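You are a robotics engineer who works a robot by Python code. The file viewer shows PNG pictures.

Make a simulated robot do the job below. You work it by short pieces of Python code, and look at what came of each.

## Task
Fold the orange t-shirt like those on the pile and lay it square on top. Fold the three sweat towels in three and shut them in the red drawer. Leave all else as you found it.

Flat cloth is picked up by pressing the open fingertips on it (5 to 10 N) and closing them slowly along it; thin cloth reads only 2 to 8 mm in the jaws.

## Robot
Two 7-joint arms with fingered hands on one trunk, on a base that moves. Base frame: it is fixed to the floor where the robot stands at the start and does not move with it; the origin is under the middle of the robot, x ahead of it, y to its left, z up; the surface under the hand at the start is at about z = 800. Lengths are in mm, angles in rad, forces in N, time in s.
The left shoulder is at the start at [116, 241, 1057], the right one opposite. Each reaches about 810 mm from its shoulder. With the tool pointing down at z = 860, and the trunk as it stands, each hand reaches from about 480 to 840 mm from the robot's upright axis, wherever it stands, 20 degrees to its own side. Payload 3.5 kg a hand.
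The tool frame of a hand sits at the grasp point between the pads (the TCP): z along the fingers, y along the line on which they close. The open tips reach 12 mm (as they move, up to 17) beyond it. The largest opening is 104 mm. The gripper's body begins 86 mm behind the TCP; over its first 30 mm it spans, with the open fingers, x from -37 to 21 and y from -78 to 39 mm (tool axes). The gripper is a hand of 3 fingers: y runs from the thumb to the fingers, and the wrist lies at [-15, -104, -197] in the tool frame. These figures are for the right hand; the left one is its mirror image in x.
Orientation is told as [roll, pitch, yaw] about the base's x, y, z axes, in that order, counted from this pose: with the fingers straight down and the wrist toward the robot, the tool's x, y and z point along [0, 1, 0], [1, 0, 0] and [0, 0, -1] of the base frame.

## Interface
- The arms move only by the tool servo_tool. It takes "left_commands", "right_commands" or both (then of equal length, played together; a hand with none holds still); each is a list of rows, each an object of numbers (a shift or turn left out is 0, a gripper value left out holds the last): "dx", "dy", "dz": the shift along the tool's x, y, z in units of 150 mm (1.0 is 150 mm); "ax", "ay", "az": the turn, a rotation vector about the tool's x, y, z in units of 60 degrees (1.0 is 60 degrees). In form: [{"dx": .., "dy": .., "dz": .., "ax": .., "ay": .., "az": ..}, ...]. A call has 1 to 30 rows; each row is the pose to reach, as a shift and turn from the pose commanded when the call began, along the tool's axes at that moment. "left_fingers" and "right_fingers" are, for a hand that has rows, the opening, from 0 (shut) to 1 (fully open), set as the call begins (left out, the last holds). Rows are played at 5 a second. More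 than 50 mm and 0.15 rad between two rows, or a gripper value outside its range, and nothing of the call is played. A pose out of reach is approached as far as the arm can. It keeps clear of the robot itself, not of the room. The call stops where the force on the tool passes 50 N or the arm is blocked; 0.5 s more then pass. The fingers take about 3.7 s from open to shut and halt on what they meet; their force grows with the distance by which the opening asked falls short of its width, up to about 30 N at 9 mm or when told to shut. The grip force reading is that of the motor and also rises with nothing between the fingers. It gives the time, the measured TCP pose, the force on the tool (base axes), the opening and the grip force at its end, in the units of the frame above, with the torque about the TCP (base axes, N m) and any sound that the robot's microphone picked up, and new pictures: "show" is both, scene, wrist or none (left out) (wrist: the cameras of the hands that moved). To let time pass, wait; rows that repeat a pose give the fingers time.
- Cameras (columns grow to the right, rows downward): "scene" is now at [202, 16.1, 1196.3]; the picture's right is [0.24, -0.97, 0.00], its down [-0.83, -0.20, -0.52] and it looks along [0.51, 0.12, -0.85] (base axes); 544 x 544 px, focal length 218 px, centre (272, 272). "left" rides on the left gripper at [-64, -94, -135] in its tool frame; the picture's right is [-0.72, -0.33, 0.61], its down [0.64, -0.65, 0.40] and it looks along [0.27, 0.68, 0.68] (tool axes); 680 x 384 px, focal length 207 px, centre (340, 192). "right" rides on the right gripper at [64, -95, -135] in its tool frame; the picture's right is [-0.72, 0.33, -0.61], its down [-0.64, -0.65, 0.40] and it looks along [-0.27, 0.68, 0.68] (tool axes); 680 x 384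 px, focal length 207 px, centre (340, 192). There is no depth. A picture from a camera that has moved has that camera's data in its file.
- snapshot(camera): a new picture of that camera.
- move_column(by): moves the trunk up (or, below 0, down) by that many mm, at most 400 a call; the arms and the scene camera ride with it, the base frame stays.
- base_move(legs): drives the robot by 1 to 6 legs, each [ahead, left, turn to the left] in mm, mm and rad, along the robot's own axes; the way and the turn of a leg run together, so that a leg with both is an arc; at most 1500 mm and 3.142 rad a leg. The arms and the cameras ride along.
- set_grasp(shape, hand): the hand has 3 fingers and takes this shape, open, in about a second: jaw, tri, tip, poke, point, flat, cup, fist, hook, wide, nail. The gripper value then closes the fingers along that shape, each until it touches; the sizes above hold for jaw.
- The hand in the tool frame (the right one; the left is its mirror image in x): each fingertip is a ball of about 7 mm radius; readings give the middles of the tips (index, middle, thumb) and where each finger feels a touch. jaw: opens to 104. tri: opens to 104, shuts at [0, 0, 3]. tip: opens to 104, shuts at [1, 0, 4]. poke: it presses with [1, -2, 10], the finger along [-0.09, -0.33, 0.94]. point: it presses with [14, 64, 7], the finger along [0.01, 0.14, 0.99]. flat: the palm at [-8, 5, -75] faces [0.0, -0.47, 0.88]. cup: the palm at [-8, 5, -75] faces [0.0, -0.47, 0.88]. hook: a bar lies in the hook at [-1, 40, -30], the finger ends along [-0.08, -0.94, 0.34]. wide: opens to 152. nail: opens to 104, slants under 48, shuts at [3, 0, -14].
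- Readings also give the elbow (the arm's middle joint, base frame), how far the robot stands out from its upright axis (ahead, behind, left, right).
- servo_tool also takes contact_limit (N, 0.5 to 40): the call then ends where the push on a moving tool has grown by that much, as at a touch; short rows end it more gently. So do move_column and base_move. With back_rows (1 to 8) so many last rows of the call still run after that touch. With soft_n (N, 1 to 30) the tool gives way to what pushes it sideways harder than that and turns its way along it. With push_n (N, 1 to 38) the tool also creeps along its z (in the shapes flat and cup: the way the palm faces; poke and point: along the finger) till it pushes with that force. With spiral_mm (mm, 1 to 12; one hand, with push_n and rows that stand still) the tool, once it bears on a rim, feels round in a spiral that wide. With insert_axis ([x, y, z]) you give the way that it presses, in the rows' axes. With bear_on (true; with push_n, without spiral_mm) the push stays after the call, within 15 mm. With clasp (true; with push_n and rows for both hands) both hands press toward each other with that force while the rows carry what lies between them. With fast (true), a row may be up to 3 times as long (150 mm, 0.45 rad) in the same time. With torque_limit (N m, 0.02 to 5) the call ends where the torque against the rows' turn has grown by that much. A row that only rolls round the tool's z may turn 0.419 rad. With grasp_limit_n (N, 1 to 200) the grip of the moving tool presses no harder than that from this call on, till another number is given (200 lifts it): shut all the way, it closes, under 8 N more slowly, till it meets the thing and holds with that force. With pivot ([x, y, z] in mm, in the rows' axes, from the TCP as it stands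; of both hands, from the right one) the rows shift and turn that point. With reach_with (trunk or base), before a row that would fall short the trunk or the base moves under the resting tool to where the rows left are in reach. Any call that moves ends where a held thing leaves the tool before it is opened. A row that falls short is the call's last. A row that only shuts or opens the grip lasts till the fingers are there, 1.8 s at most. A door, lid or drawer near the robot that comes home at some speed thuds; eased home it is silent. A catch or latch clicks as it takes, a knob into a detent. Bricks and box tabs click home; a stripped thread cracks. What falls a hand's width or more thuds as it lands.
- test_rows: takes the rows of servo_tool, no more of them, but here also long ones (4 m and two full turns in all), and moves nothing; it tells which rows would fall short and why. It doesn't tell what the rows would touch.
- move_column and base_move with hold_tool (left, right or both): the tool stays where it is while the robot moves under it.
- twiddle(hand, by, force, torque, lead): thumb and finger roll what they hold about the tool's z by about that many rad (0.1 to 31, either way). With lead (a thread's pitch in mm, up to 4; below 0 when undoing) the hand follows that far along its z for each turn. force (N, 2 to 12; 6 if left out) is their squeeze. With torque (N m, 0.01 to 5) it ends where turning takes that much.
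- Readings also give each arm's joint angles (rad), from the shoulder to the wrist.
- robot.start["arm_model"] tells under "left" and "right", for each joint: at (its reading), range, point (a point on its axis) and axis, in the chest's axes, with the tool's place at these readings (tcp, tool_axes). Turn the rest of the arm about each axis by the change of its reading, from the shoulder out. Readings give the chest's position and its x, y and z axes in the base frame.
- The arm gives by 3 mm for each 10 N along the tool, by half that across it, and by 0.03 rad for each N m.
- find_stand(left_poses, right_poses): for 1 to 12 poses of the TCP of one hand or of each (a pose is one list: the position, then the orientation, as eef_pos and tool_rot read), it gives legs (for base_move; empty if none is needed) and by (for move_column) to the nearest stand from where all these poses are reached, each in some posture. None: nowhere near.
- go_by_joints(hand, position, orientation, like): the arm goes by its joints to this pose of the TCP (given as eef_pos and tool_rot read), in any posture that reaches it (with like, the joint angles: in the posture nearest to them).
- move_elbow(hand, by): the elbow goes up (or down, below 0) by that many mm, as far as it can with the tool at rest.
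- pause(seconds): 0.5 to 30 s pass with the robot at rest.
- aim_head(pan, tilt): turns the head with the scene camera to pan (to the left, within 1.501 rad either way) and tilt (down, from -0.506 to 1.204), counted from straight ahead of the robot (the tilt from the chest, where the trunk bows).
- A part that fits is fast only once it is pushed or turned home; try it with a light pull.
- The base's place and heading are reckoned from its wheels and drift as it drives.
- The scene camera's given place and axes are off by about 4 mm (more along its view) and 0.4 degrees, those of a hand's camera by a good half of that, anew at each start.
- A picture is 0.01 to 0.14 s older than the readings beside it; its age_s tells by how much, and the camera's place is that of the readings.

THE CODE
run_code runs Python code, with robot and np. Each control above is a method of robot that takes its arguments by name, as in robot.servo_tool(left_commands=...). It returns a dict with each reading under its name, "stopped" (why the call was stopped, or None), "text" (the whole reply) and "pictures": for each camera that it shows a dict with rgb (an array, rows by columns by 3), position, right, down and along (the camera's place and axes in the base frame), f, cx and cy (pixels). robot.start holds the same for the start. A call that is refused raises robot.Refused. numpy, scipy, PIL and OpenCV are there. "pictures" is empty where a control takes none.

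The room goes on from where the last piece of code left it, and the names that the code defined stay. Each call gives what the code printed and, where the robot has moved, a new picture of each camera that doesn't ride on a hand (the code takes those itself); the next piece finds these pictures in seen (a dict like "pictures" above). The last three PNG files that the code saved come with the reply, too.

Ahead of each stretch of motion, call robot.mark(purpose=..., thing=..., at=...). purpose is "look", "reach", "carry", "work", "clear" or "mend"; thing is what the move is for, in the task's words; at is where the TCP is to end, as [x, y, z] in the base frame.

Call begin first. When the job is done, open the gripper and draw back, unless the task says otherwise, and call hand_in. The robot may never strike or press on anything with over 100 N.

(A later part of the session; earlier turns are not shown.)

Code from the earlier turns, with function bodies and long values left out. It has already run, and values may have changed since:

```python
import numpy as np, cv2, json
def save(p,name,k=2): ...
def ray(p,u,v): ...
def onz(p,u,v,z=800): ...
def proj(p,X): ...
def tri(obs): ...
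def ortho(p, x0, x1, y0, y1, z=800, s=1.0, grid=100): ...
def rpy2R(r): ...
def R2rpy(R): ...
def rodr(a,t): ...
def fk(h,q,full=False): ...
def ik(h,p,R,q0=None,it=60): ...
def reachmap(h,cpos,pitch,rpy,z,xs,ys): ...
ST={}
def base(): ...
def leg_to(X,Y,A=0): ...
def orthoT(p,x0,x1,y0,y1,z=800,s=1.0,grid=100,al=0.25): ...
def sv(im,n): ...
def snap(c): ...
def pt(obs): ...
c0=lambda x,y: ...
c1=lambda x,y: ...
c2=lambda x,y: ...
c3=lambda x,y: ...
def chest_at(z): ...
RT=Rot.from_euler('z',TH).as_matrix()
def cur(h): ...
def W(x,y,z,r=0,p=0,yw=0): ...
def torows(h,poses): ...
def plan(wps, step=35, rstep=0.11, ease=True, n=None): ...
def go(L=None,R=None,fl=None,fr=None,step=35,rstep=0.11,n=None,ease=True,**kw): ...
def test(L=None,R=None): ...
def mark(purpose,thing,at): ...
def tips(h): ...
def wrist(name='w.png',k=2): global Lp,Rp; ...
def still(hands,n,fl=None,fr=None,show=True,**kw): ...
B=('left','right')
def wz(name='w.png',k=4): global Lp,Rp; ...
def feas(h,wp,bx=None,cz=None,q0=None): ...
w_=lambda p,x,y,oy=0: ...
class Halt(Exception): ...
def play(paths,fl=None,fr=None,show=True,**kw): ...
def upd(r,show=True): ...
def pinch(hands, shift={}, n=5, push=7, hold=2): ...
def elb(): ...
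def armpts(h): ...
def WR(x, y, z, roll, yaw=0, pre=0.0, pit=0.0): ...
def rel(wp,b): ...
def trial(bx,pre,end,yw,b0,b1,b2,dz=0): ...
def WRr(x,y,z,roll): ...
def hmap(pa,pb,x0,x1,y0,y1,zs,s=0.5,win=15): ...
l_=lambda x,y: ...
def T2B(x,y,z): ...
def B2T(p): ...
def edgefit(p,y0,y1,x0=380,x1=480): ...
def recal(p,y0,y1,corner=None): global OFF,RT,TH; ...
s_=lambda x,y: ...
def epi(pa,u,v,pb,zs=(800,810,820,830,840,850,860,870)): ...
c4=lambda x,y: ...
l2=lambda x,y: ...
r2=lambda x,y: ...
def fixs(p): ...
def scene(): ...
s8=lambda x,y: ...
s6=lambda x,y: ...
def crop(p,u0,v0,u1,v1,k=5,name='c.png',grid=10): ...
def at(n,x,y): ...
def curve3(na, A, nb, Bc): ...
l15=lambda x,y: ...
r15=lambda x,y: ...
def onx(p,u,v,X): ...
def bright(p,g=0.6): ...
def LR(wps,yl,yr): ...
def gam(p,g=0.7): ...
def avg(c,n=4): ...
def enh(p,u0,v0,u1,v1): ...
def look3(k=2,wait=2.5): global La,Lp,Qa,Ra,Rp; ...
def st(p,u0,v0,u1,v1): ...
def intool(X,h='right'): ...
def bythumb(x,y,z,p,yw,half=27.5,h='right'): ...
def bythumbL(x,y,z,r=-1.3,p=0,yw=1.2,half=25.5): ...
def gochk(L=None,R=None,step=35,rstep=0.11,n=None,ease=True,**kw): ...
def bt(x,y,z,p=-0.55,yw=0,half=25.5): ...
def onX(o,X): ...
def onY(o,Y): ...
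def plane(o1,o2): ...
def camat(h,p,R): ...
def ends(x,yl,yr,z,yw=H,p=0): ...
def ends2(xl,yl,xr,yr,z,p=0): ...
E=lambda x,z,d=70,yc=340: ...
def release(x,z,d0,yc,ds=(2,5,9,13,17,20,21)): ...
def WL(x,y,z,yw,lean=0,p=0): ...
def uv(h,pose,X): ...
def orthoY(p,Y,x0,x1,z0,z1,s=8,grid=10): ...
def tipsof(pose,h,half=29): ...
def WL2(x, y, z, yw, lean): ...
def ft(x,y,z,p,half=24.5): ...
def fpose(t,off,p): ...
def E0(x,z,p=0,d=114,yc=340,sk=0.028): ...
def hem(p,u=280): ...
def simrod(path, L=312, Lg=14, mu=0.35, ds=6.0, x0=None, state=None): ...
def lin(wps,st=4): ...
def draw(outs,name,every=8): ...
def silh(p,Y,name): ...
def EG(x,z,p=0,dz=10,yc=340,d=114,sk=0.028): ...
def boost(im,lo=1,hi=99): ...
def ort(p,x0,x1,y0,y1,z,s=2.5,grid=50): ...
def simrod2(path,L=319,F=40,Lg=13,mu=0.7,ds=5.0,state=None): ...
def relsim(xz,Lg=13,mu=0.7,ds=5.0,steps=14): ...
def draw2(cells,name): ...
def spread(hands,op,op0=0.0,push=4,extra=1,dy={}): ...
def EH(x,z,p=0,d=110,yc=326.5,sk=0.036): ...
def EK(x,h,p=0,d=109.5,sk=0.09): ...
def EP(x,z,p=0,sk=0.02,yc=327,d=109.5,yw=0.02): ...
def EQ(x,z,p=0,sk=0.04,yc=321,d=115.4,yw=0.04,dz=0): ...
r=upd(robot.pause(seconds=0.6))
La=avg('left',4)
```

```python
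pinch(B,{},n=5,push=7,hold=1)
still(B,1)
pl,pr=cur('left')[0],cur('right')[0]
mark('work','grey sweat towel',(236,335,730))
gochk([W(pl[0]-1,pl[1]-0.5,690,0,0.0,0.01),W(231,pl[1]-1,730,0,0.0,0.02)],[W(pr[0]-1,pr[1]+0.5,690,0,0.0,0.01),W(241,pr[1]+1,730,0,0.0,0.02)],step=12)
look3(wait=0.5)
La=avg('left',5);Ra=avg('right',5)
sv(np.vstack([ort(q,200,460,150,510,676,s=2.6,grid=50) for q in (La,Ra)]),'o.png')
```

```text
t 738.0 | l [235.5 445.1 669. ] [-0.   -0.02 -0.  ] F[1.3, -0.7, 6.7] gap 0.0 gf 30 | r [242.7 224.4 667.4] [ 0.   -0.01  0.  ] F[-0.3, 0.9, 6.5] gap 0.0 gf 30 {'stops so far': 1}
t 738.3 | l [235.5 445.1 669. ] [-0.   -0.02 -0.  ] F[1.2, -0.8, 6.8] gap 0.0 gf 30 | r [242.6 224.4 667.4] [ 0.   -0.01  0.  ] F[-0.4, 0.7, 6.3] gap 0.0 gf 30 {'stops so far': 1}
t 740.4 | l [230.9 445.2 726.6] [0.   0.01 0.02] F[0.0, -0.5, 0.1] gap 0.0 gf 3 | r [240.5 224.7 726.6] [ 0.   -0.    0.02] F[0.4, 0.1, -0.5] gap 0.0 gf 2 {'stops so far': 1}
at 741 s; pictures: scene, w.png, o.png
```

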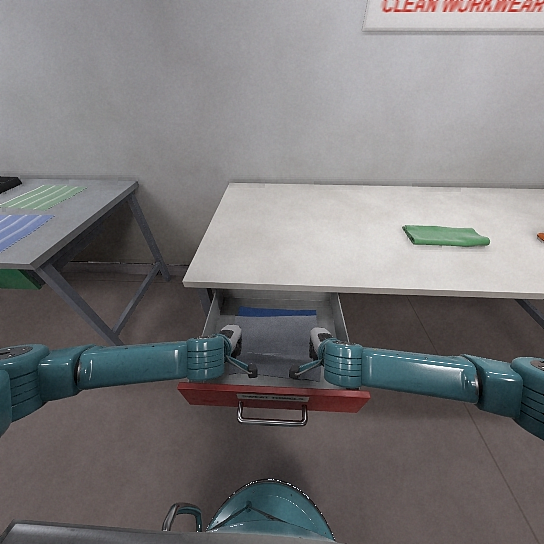

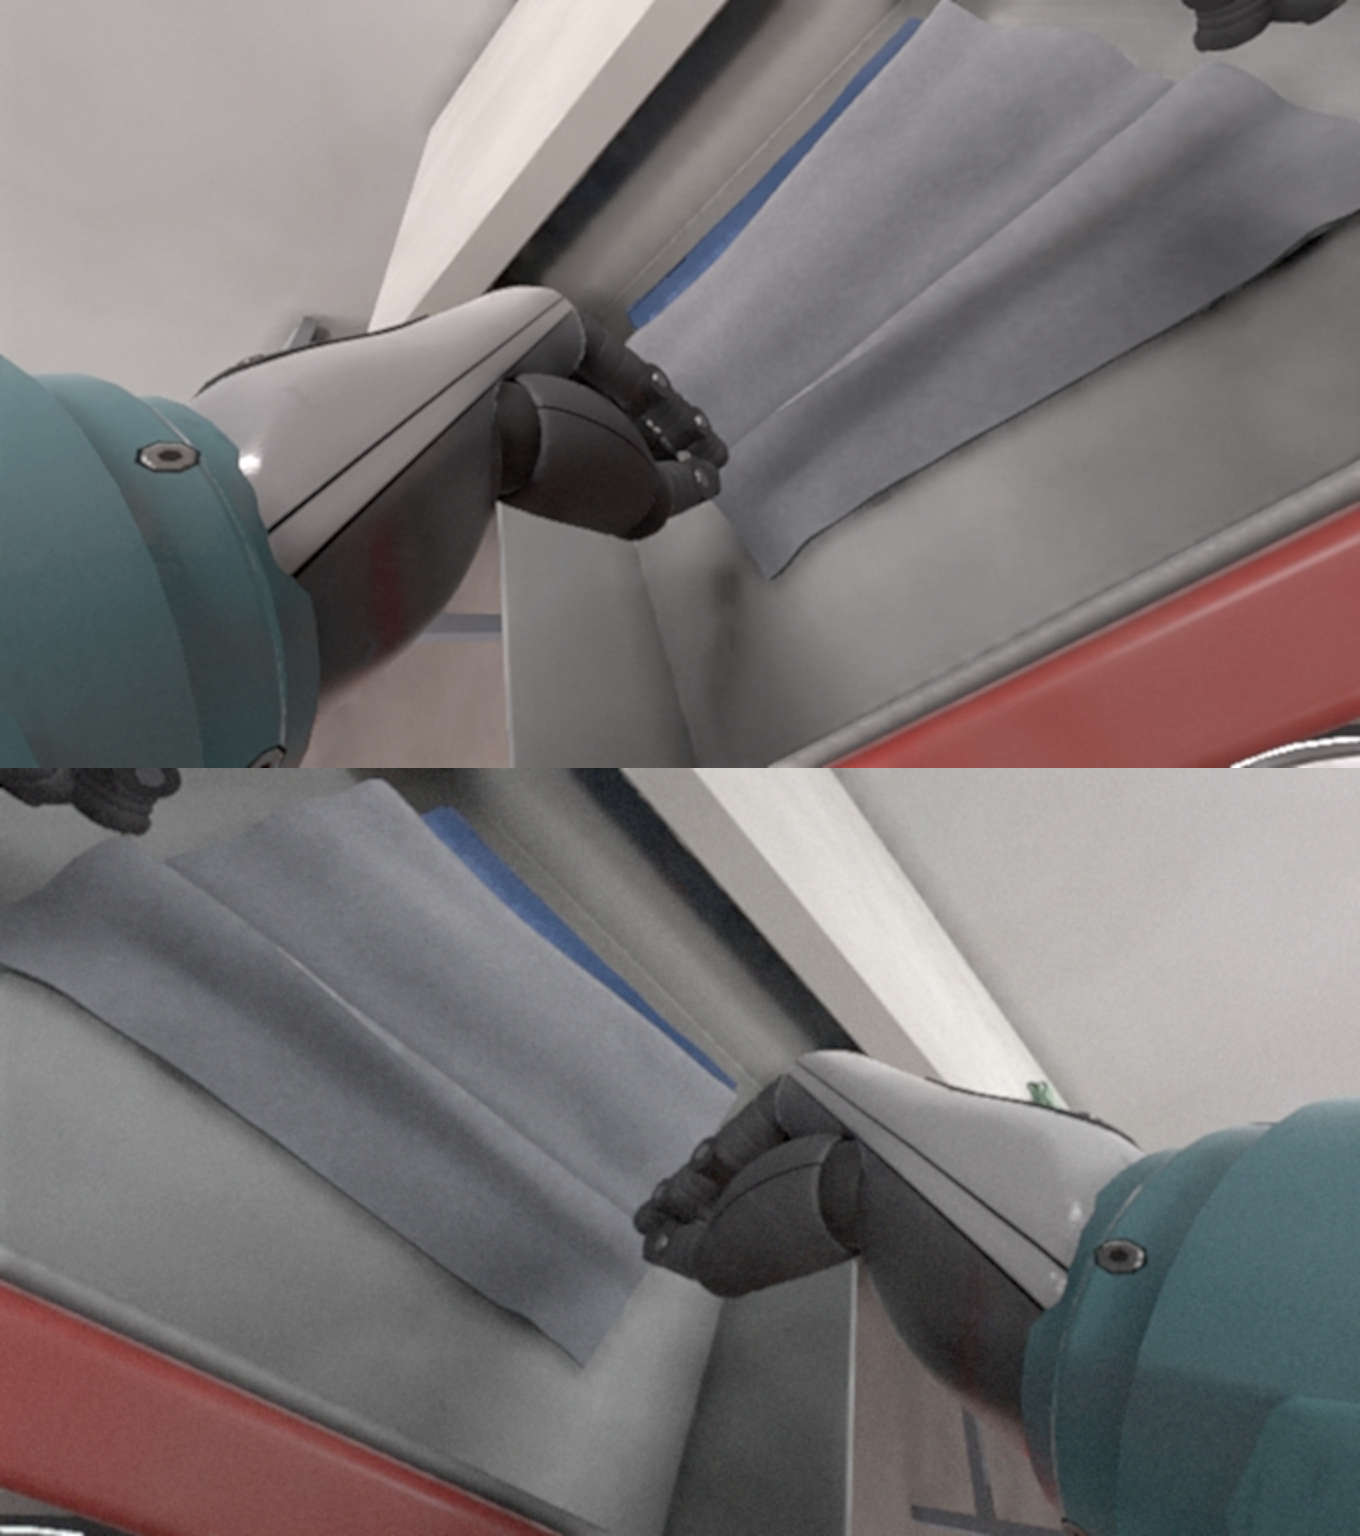

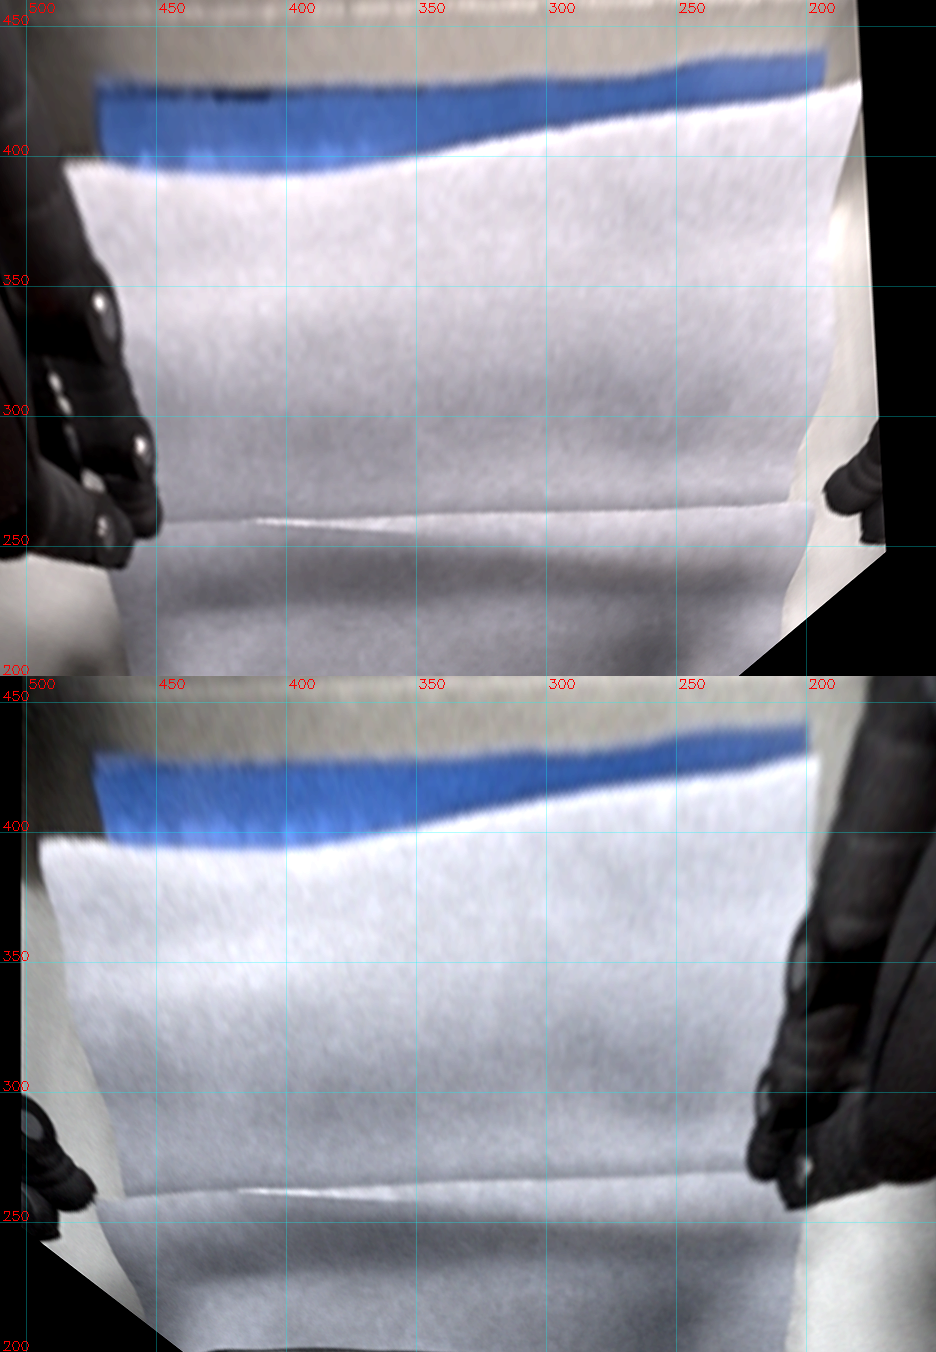

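```python
import linecache
ks=sorted([k for k in linecache.cache if str(k).startswith('code')],key=lambda s:int(''.join(c for c in s if c.isdigit())))
print(len(ks),ks[:3],ks[-3:])
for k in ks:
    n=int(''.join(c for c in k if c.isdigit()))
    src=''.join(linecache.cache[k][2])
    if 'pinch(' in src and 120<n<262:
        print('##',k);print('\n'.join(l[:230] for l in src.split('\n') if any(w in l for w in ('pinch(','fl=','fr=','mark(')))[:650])
sv(np.vstack([ort(q,150,350,150,510,658,s=3.2,grid=25) for q in (La,Ra)]),'o.png')
```

```text
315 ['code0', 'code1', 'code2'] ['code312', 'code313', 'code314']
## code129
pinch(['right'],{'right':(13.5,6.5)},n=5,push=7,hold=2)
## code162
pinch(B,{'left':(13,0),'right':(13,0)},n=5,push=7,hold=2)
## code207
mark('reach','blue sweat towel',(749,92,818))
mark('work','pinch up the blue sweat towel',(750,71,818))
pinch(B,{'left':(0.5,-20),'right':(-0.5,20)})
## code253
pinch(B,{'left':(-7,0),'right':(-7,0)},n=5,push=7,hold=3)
at 741 s; pictures: o.png
```

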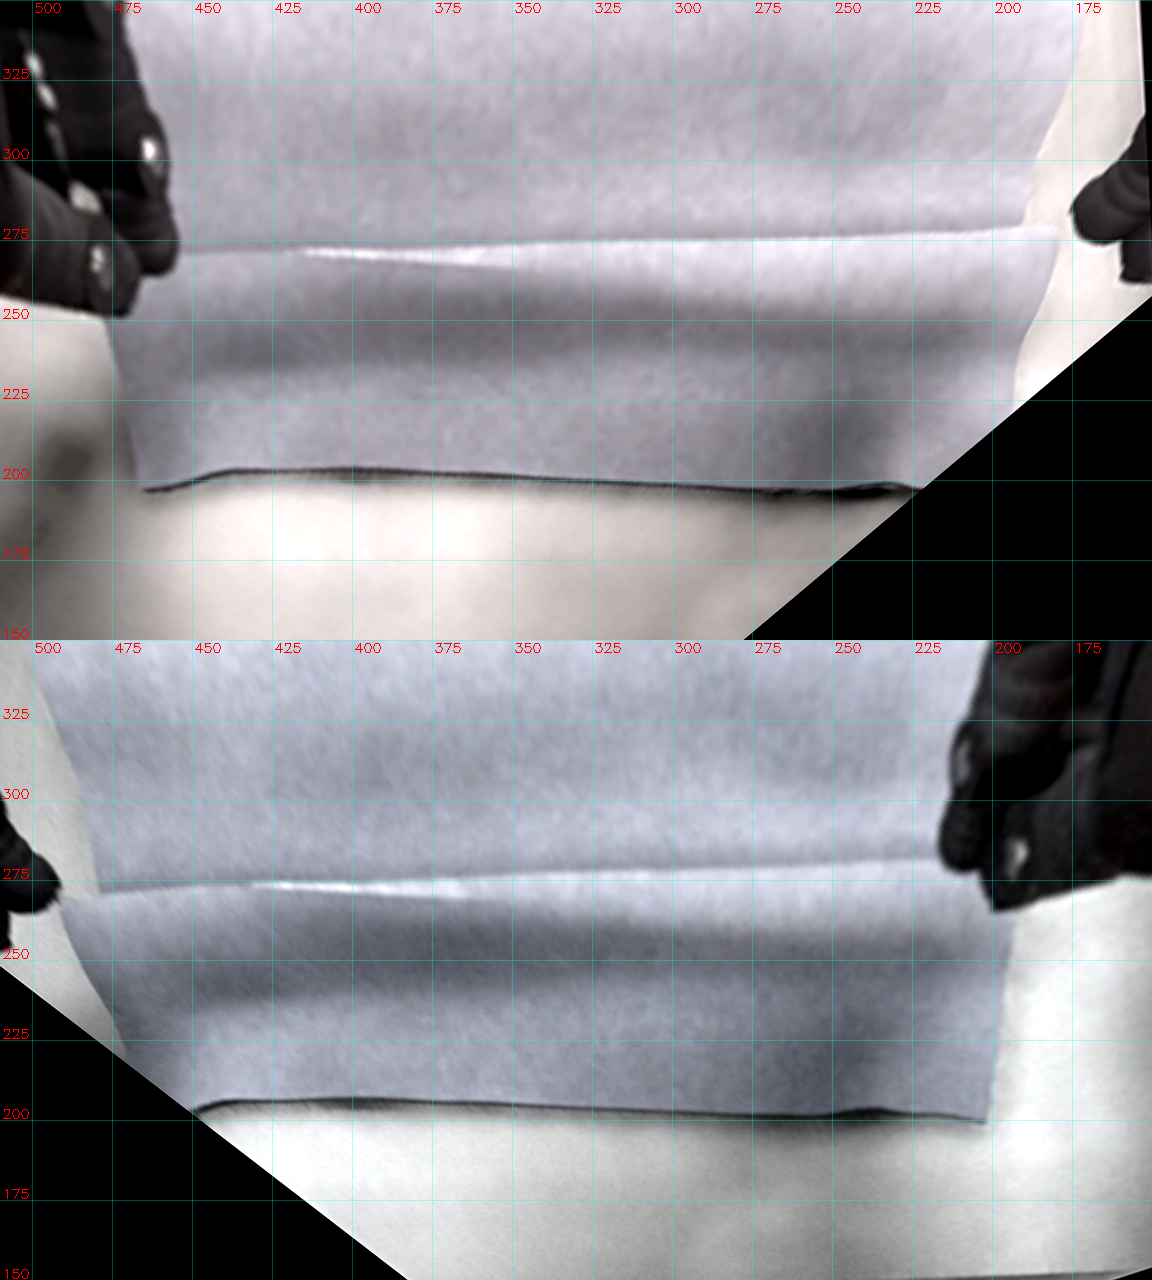

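```python
mark('mend','grey sweat towel',(222,335,669))
gochk([W(233,446,705,0,-0.06,0),W(233.5,446,674,0,-0.1,0)],[W(234,224,705,0,-0.06,0),W(233.5,224,673,0,-0.1,0)],step=8,fl=0.33,fr=0.33)
still(B,4,push_n=6)
print(tips('left').round(0),tips('right').round(0))
pl,pr=cur('left')[0],cur('right')[0]
P={'left':[],'right':[]}
for f,g in ((0.3,0),(0.65,0.2),(1,0.55),(1,1),(1,1)):
    P['left'].append(W(pl[0]-12*f,446,pl[2]-1.8*g,0,-0.1+0.07*g,0))
    P['right'].append(W(pr[0]-8*f,224,pr[2]-1.8*g,0,-0.1+0.075*g,0))
play(P,push_n=7)
def cop(h):
    F=RT.T@np.array(ST[h+'_ft_force']);T=RT.T@np.array(ST[h+'_wrist_torque']);return round(-T[1]/max(F[2],0.5)*1000,1)
print(tips('left').round(0),tips('right').round(0),cop('left'),cop('right'))
La=avg('left',4);Ra=avg('right',4)
sv(np.vstack([ort(q,150,350,150,510,658,s=3.2,grid=25) for q in (La,Ra)]),'o.png')
```

```text
t 742.9 | l [233.7 445.8 674.4] [-0.  -0.1  0. ] F[0.7, -0.4, 0.9] gap 33.4 gf 0 | r [233.9 224.5 673.1] [-0.  -0.1  0. ] F[-0.1, 0.5, 1.3] gap 35.6 gf 0 {'stops so far': 1}
t 744.2 | l [233.9 445.4 671.7] [-0.  -0.1  0. ] F[0.6, -0.6, 3.8] gap 35.0 gf 6 | r [234.1 224.7 670.6] [ 0.  -0.1  0. ] F[-0.4, 0.3, 4.6] gap 34.0 gf 0 {'stops so far': 1}
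[[259. 439. 670.]
 [258. 457. 671.]
 [209. 446. 667.]] [[258. 230. 669.]
 [258. 215. 669.]
 [209. 225. 665.]]
t 745.8 | l [223.  445.4 670.3] [ 0.   -0.04 -0.  ] F[1.5, -1.0, 7.9] gap 29.2 gf 1 | r [227.1 223.8 668.5] [ 0.   -0.03  0.  ] F[1.8, 0.5, 5.6] gap 36.1 gf 0 {'stops so far': 1}
[[244. 439. 667.]
 [244. 456. 668.]
 [203. 445. 668.]] [[251. 230. 666.]
 [251. 213. 667.]
 [202. 224. 665.]] 8.2 -25.8
at 746 s; pictures: scene, o.png
```

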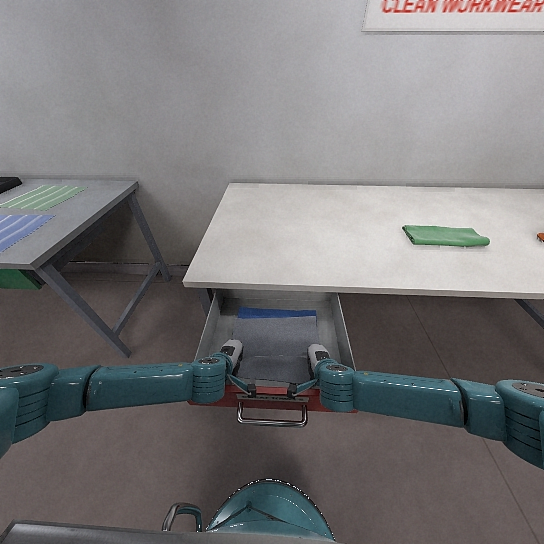

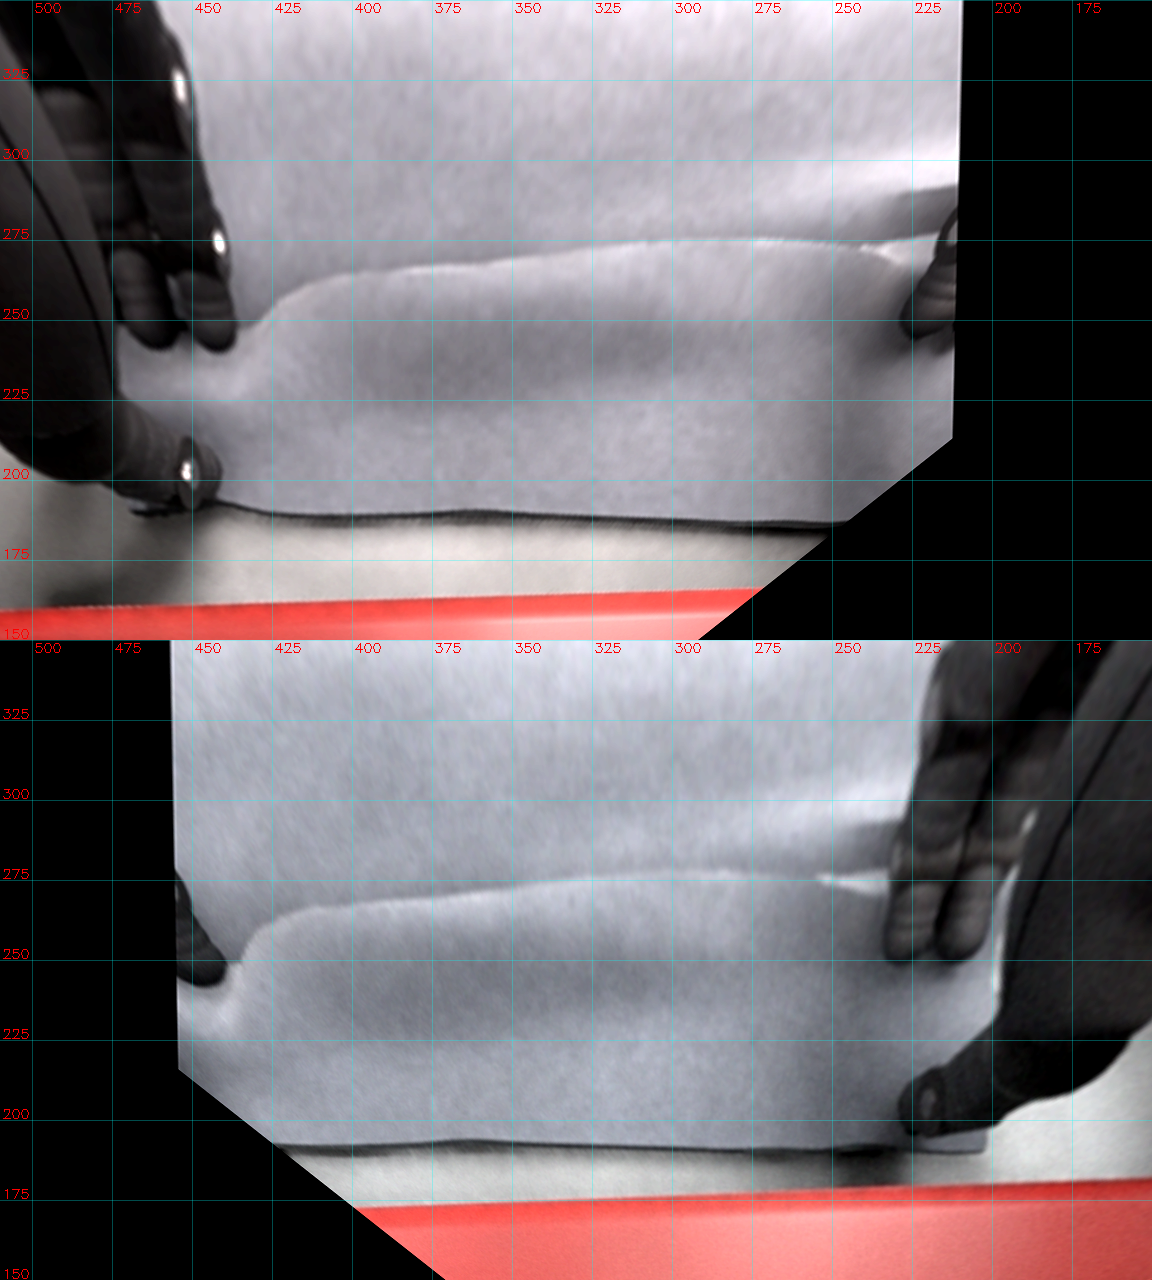

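```python
pl,Rl=cur('left');pr,Rr=cur('right')
R1=W(0,0,0,0,0.0,0)[1]
play({'left':[(pl,Rl)]*2,'right':[(pr,R1)]*2},push_n=7)
print(cop('left'),cop('right'))
pinch(B,{'left':(11,0),'right':(13,0)},n=5,push=7,hold=2)
pl,pr=cur('left')[0],cur('right')[0]
mark('work','grey sweat towel',(240,335,715))
gochk([W(pl[0],pl[1]-0.5,686,0,-0.01,0.01),W(pl[0]+1,pl[1]-1,715,0,0.0,0.02)],[W(pr[0],pr[1]+0.5,686,0,0.0,0.01),W(pr[0]+3,pr[1]+1,715,0,0.0,0.02)],step=10)
look3(wait=0.5)
```

```text
t 746.8 | l [223.  445.4 670.5] [ 0.   -0.04 -0.  ] F[1.5, -1.3, 7.6] gap 29.0 gf 0 | r [226.9 224.4 668.5] [-0.01  0.    0.  ] F[0.8, 0.6, 5.5] gap 34.5 gf 0 {'stops so far': 1}
6.3 -4.0
t 748.7 | l [232.9 444.5 670.8] [-0.   -0.03 -0.  ] F[-1.0, -0.1, 9.2] gap 6.9 gf 30 | r [239.8 223.9 668.9] [-0.01  0.    0.  ] F[-0.5, 1.1, 8.1] gap 0.0 gf 30 {'stops so far': 1}
t 750.8 | l [233.9 445.1 711.8] [0.   0.   0.02] F[0.1, -0.4, -0.2] gap 3.7 gf 31 | r [241.9 224.4 711.5] [0.   0.01 0.01] F[0.3, 0.5, -0.3] gap 0.0 gf 30 {'stops so far': 1}
at 752 s; pictures: scene, w.png
```

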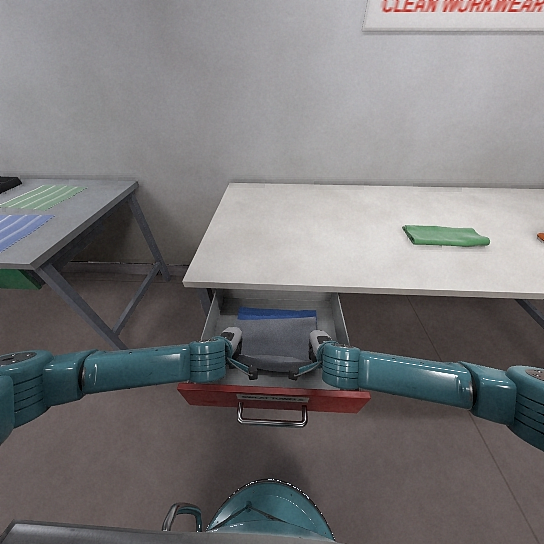

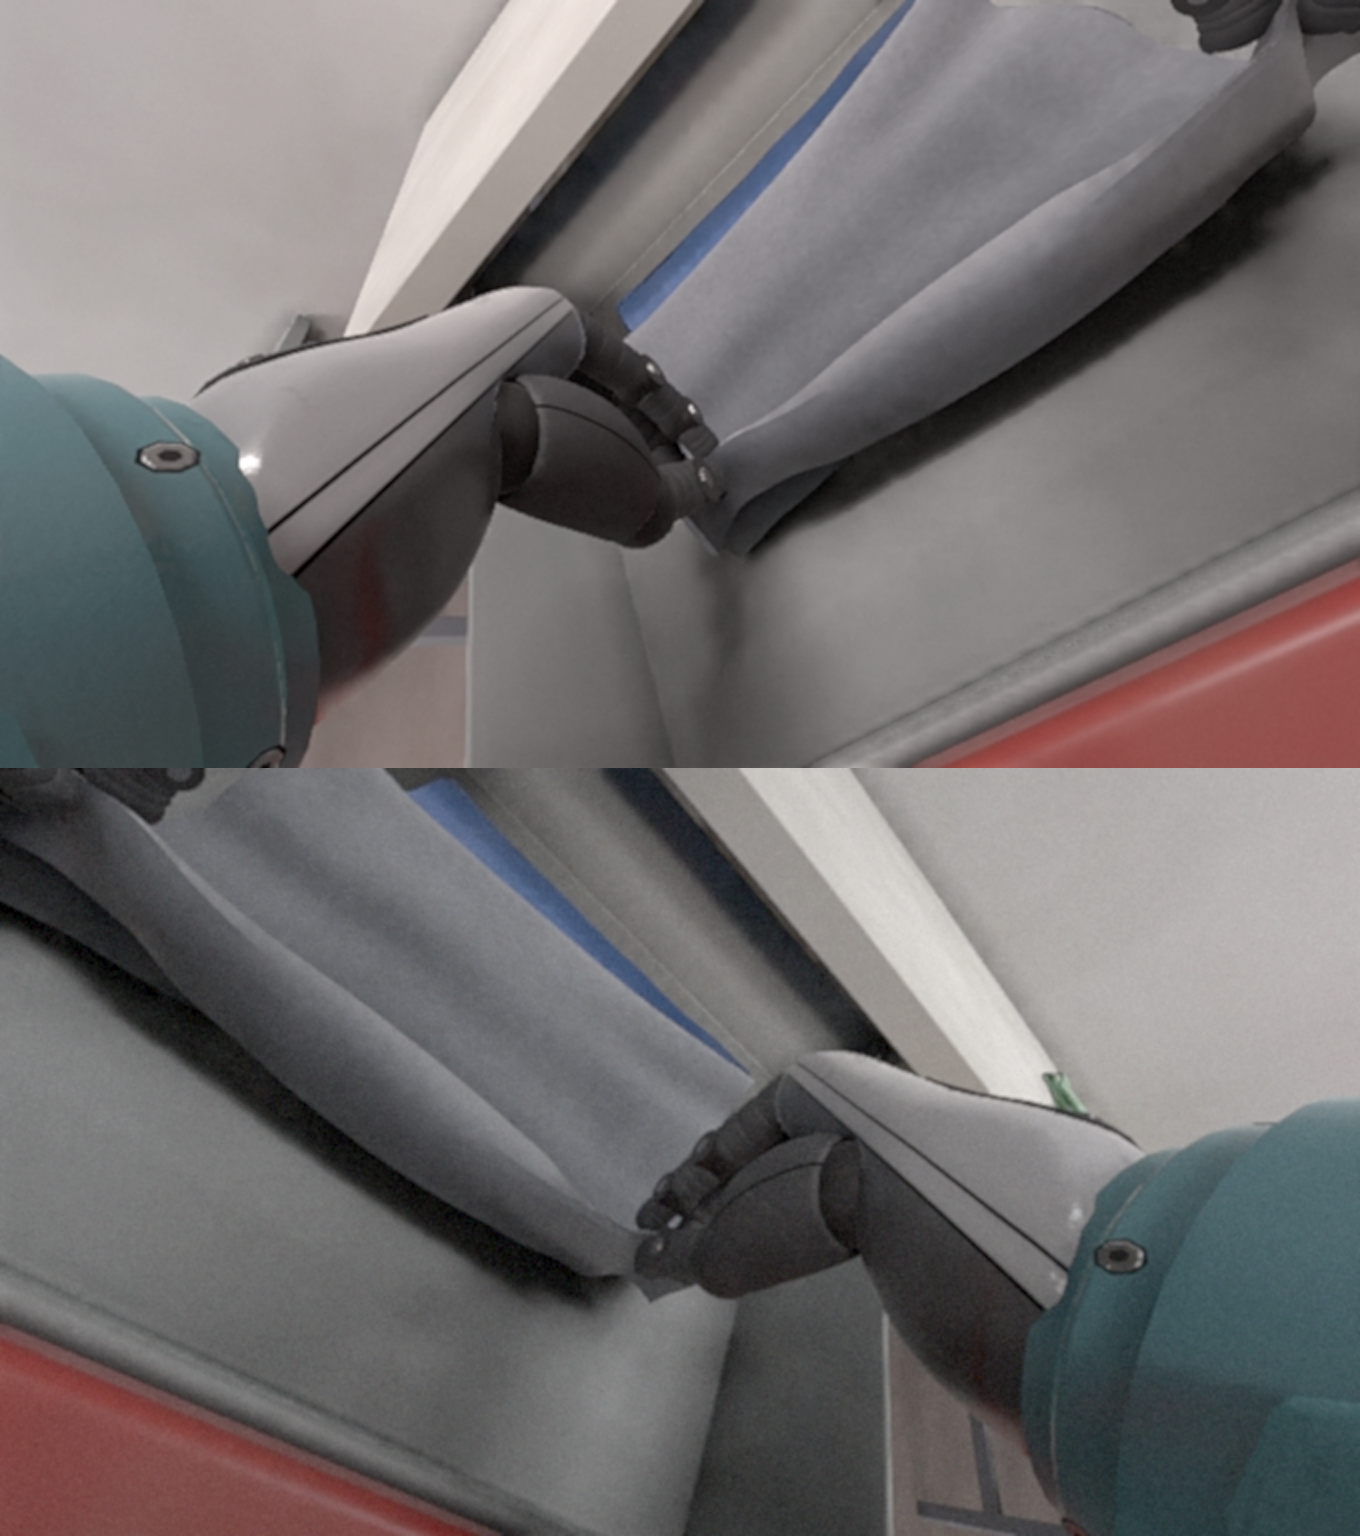

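```python
La=avg('left',12);Ra=avg('right',12)
crop(st(La,350,200,450,285),320,190,460,300,k=9,name='c0.png')
crop(st(Ra,0,20,130,130),0,0,160,150,k=8,name='c1.png')
crop(st(Ra,240,180,340,270),240,170,360,290,k=8,name='c2.png')
```

```text
at 757 s; pictures: c0.png, c1.png, c2.png
```

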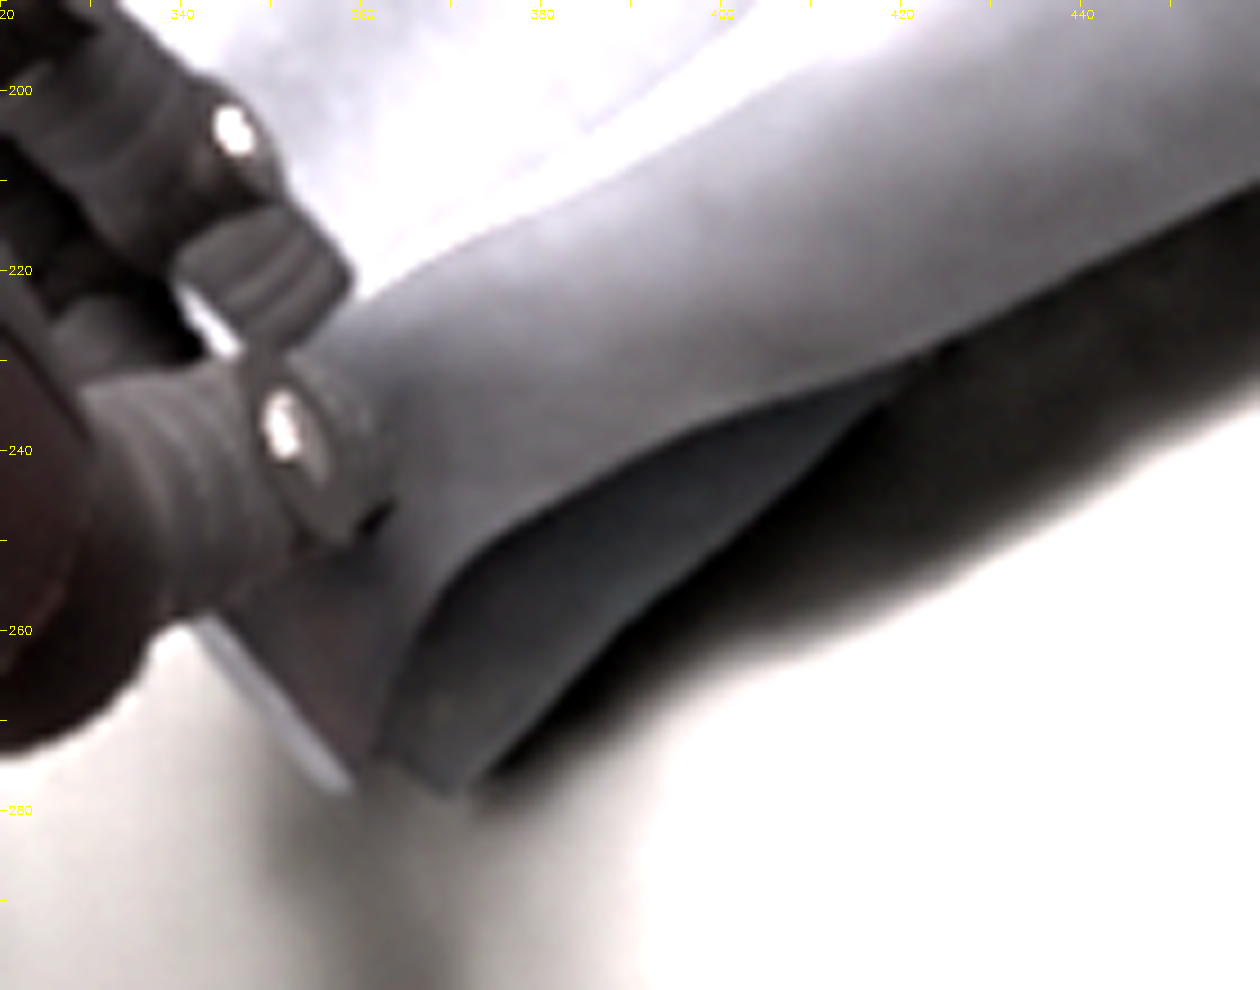

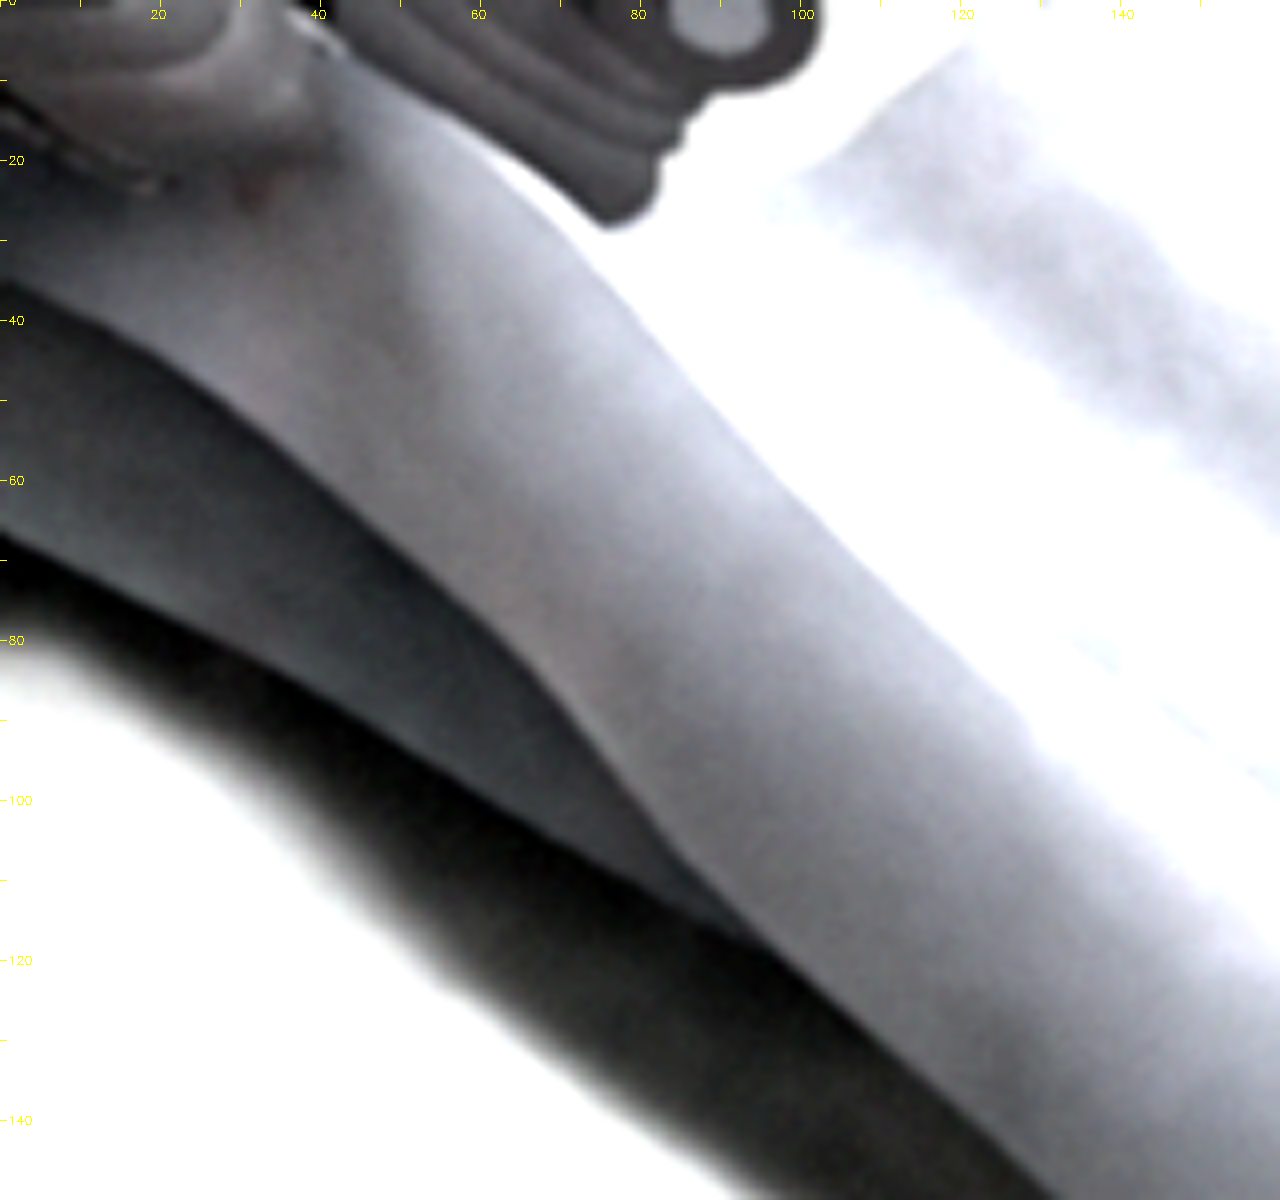

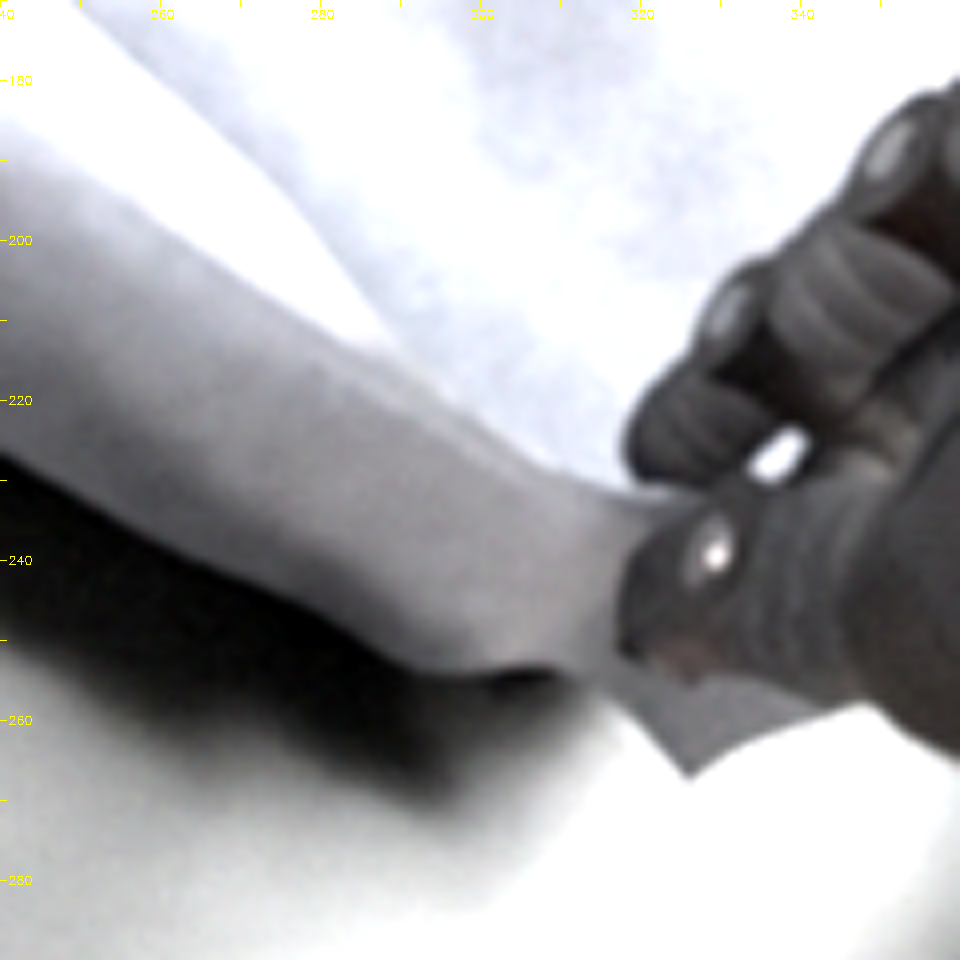

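```python
import linecache
look3()
```

```text
at 760 s; pictures: w.png
```

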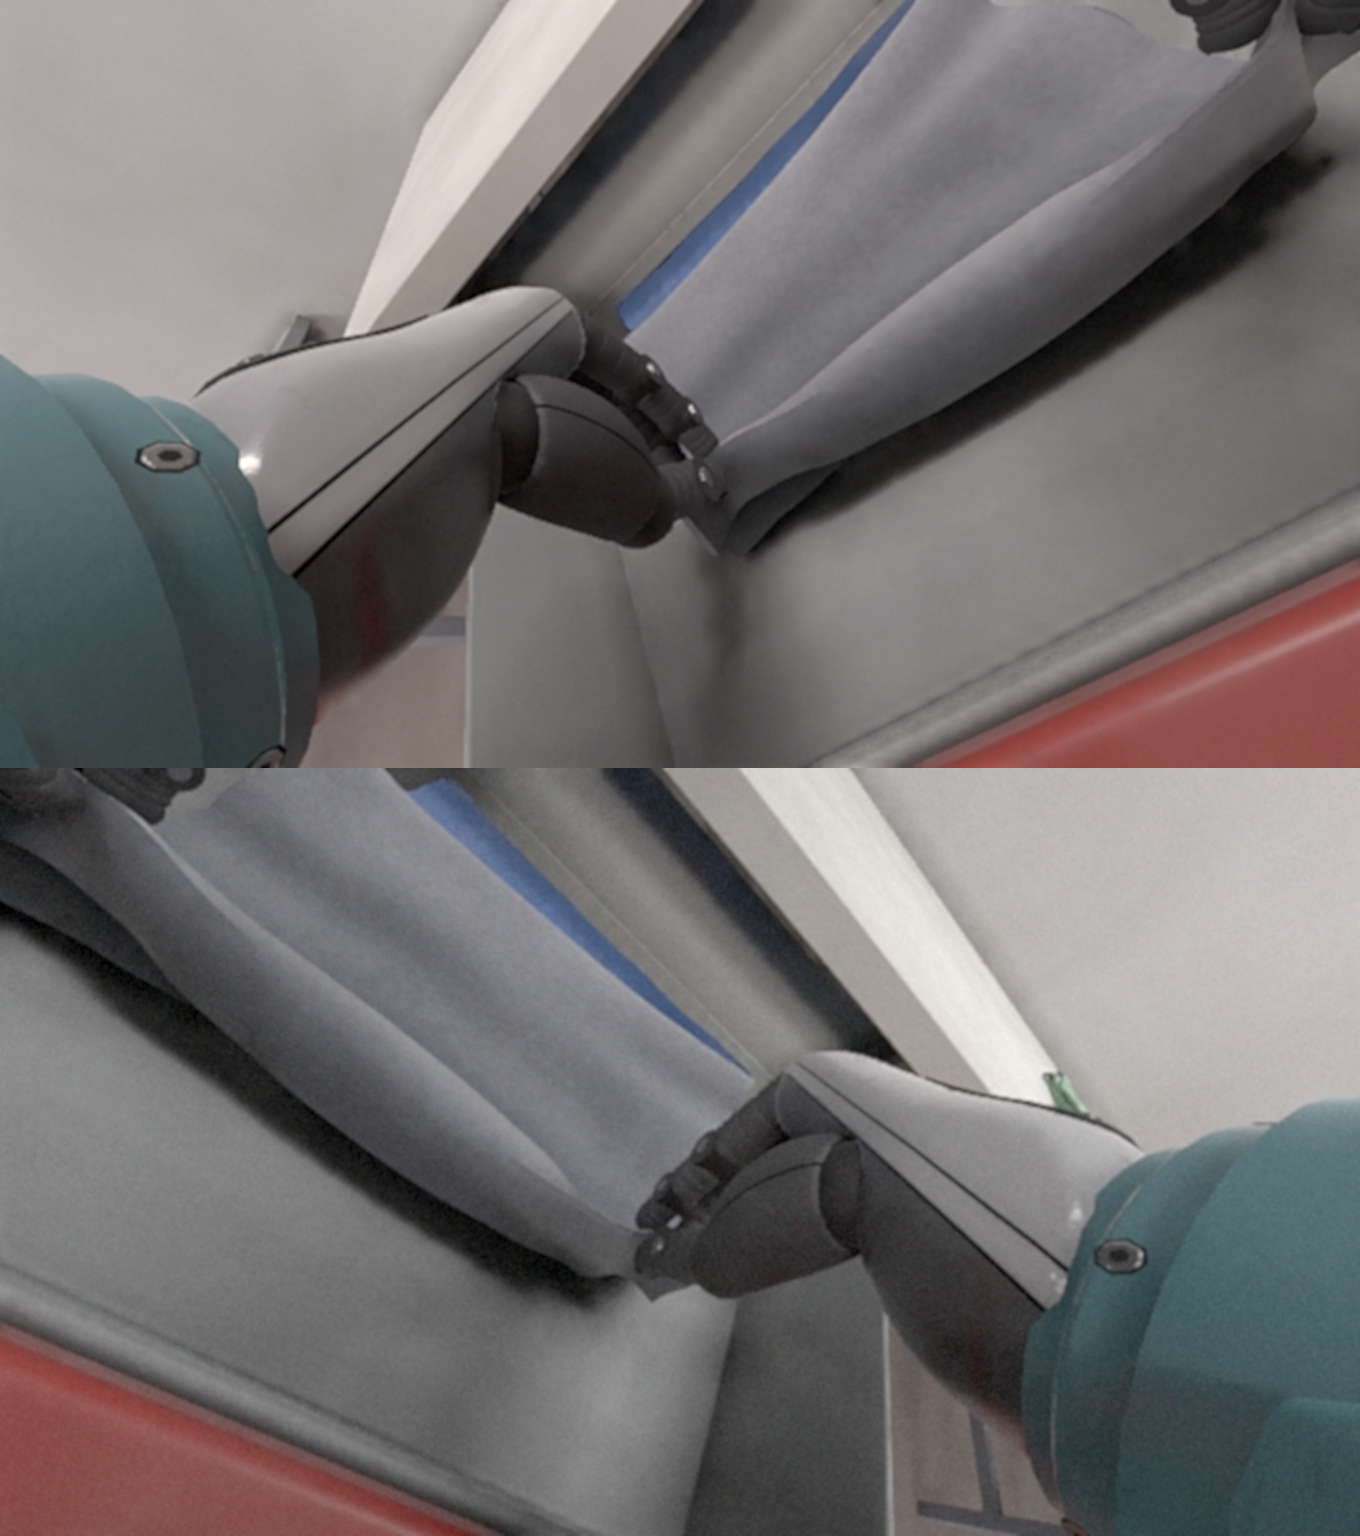

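```python
La=avg('left',6);Ra=avg('right',6);Qa=avg('scene',6)
crop(st(La,325,205,450,300),325,205,450,300,k=9,name='c.png')
crop(st(Ra,0,0,140,140),0,0,140,140,k=7,name='d.png')
u=proj(Qa,np.array([260,335,690]));print(u)
crop(st(Qa,140,190,420,440),140,190,420,440,k=4,name='e.png',grid=20)
```

```text
[240.68247264 400.72909997]
at 765 s; pictures: c.png, d.png, e.png
```

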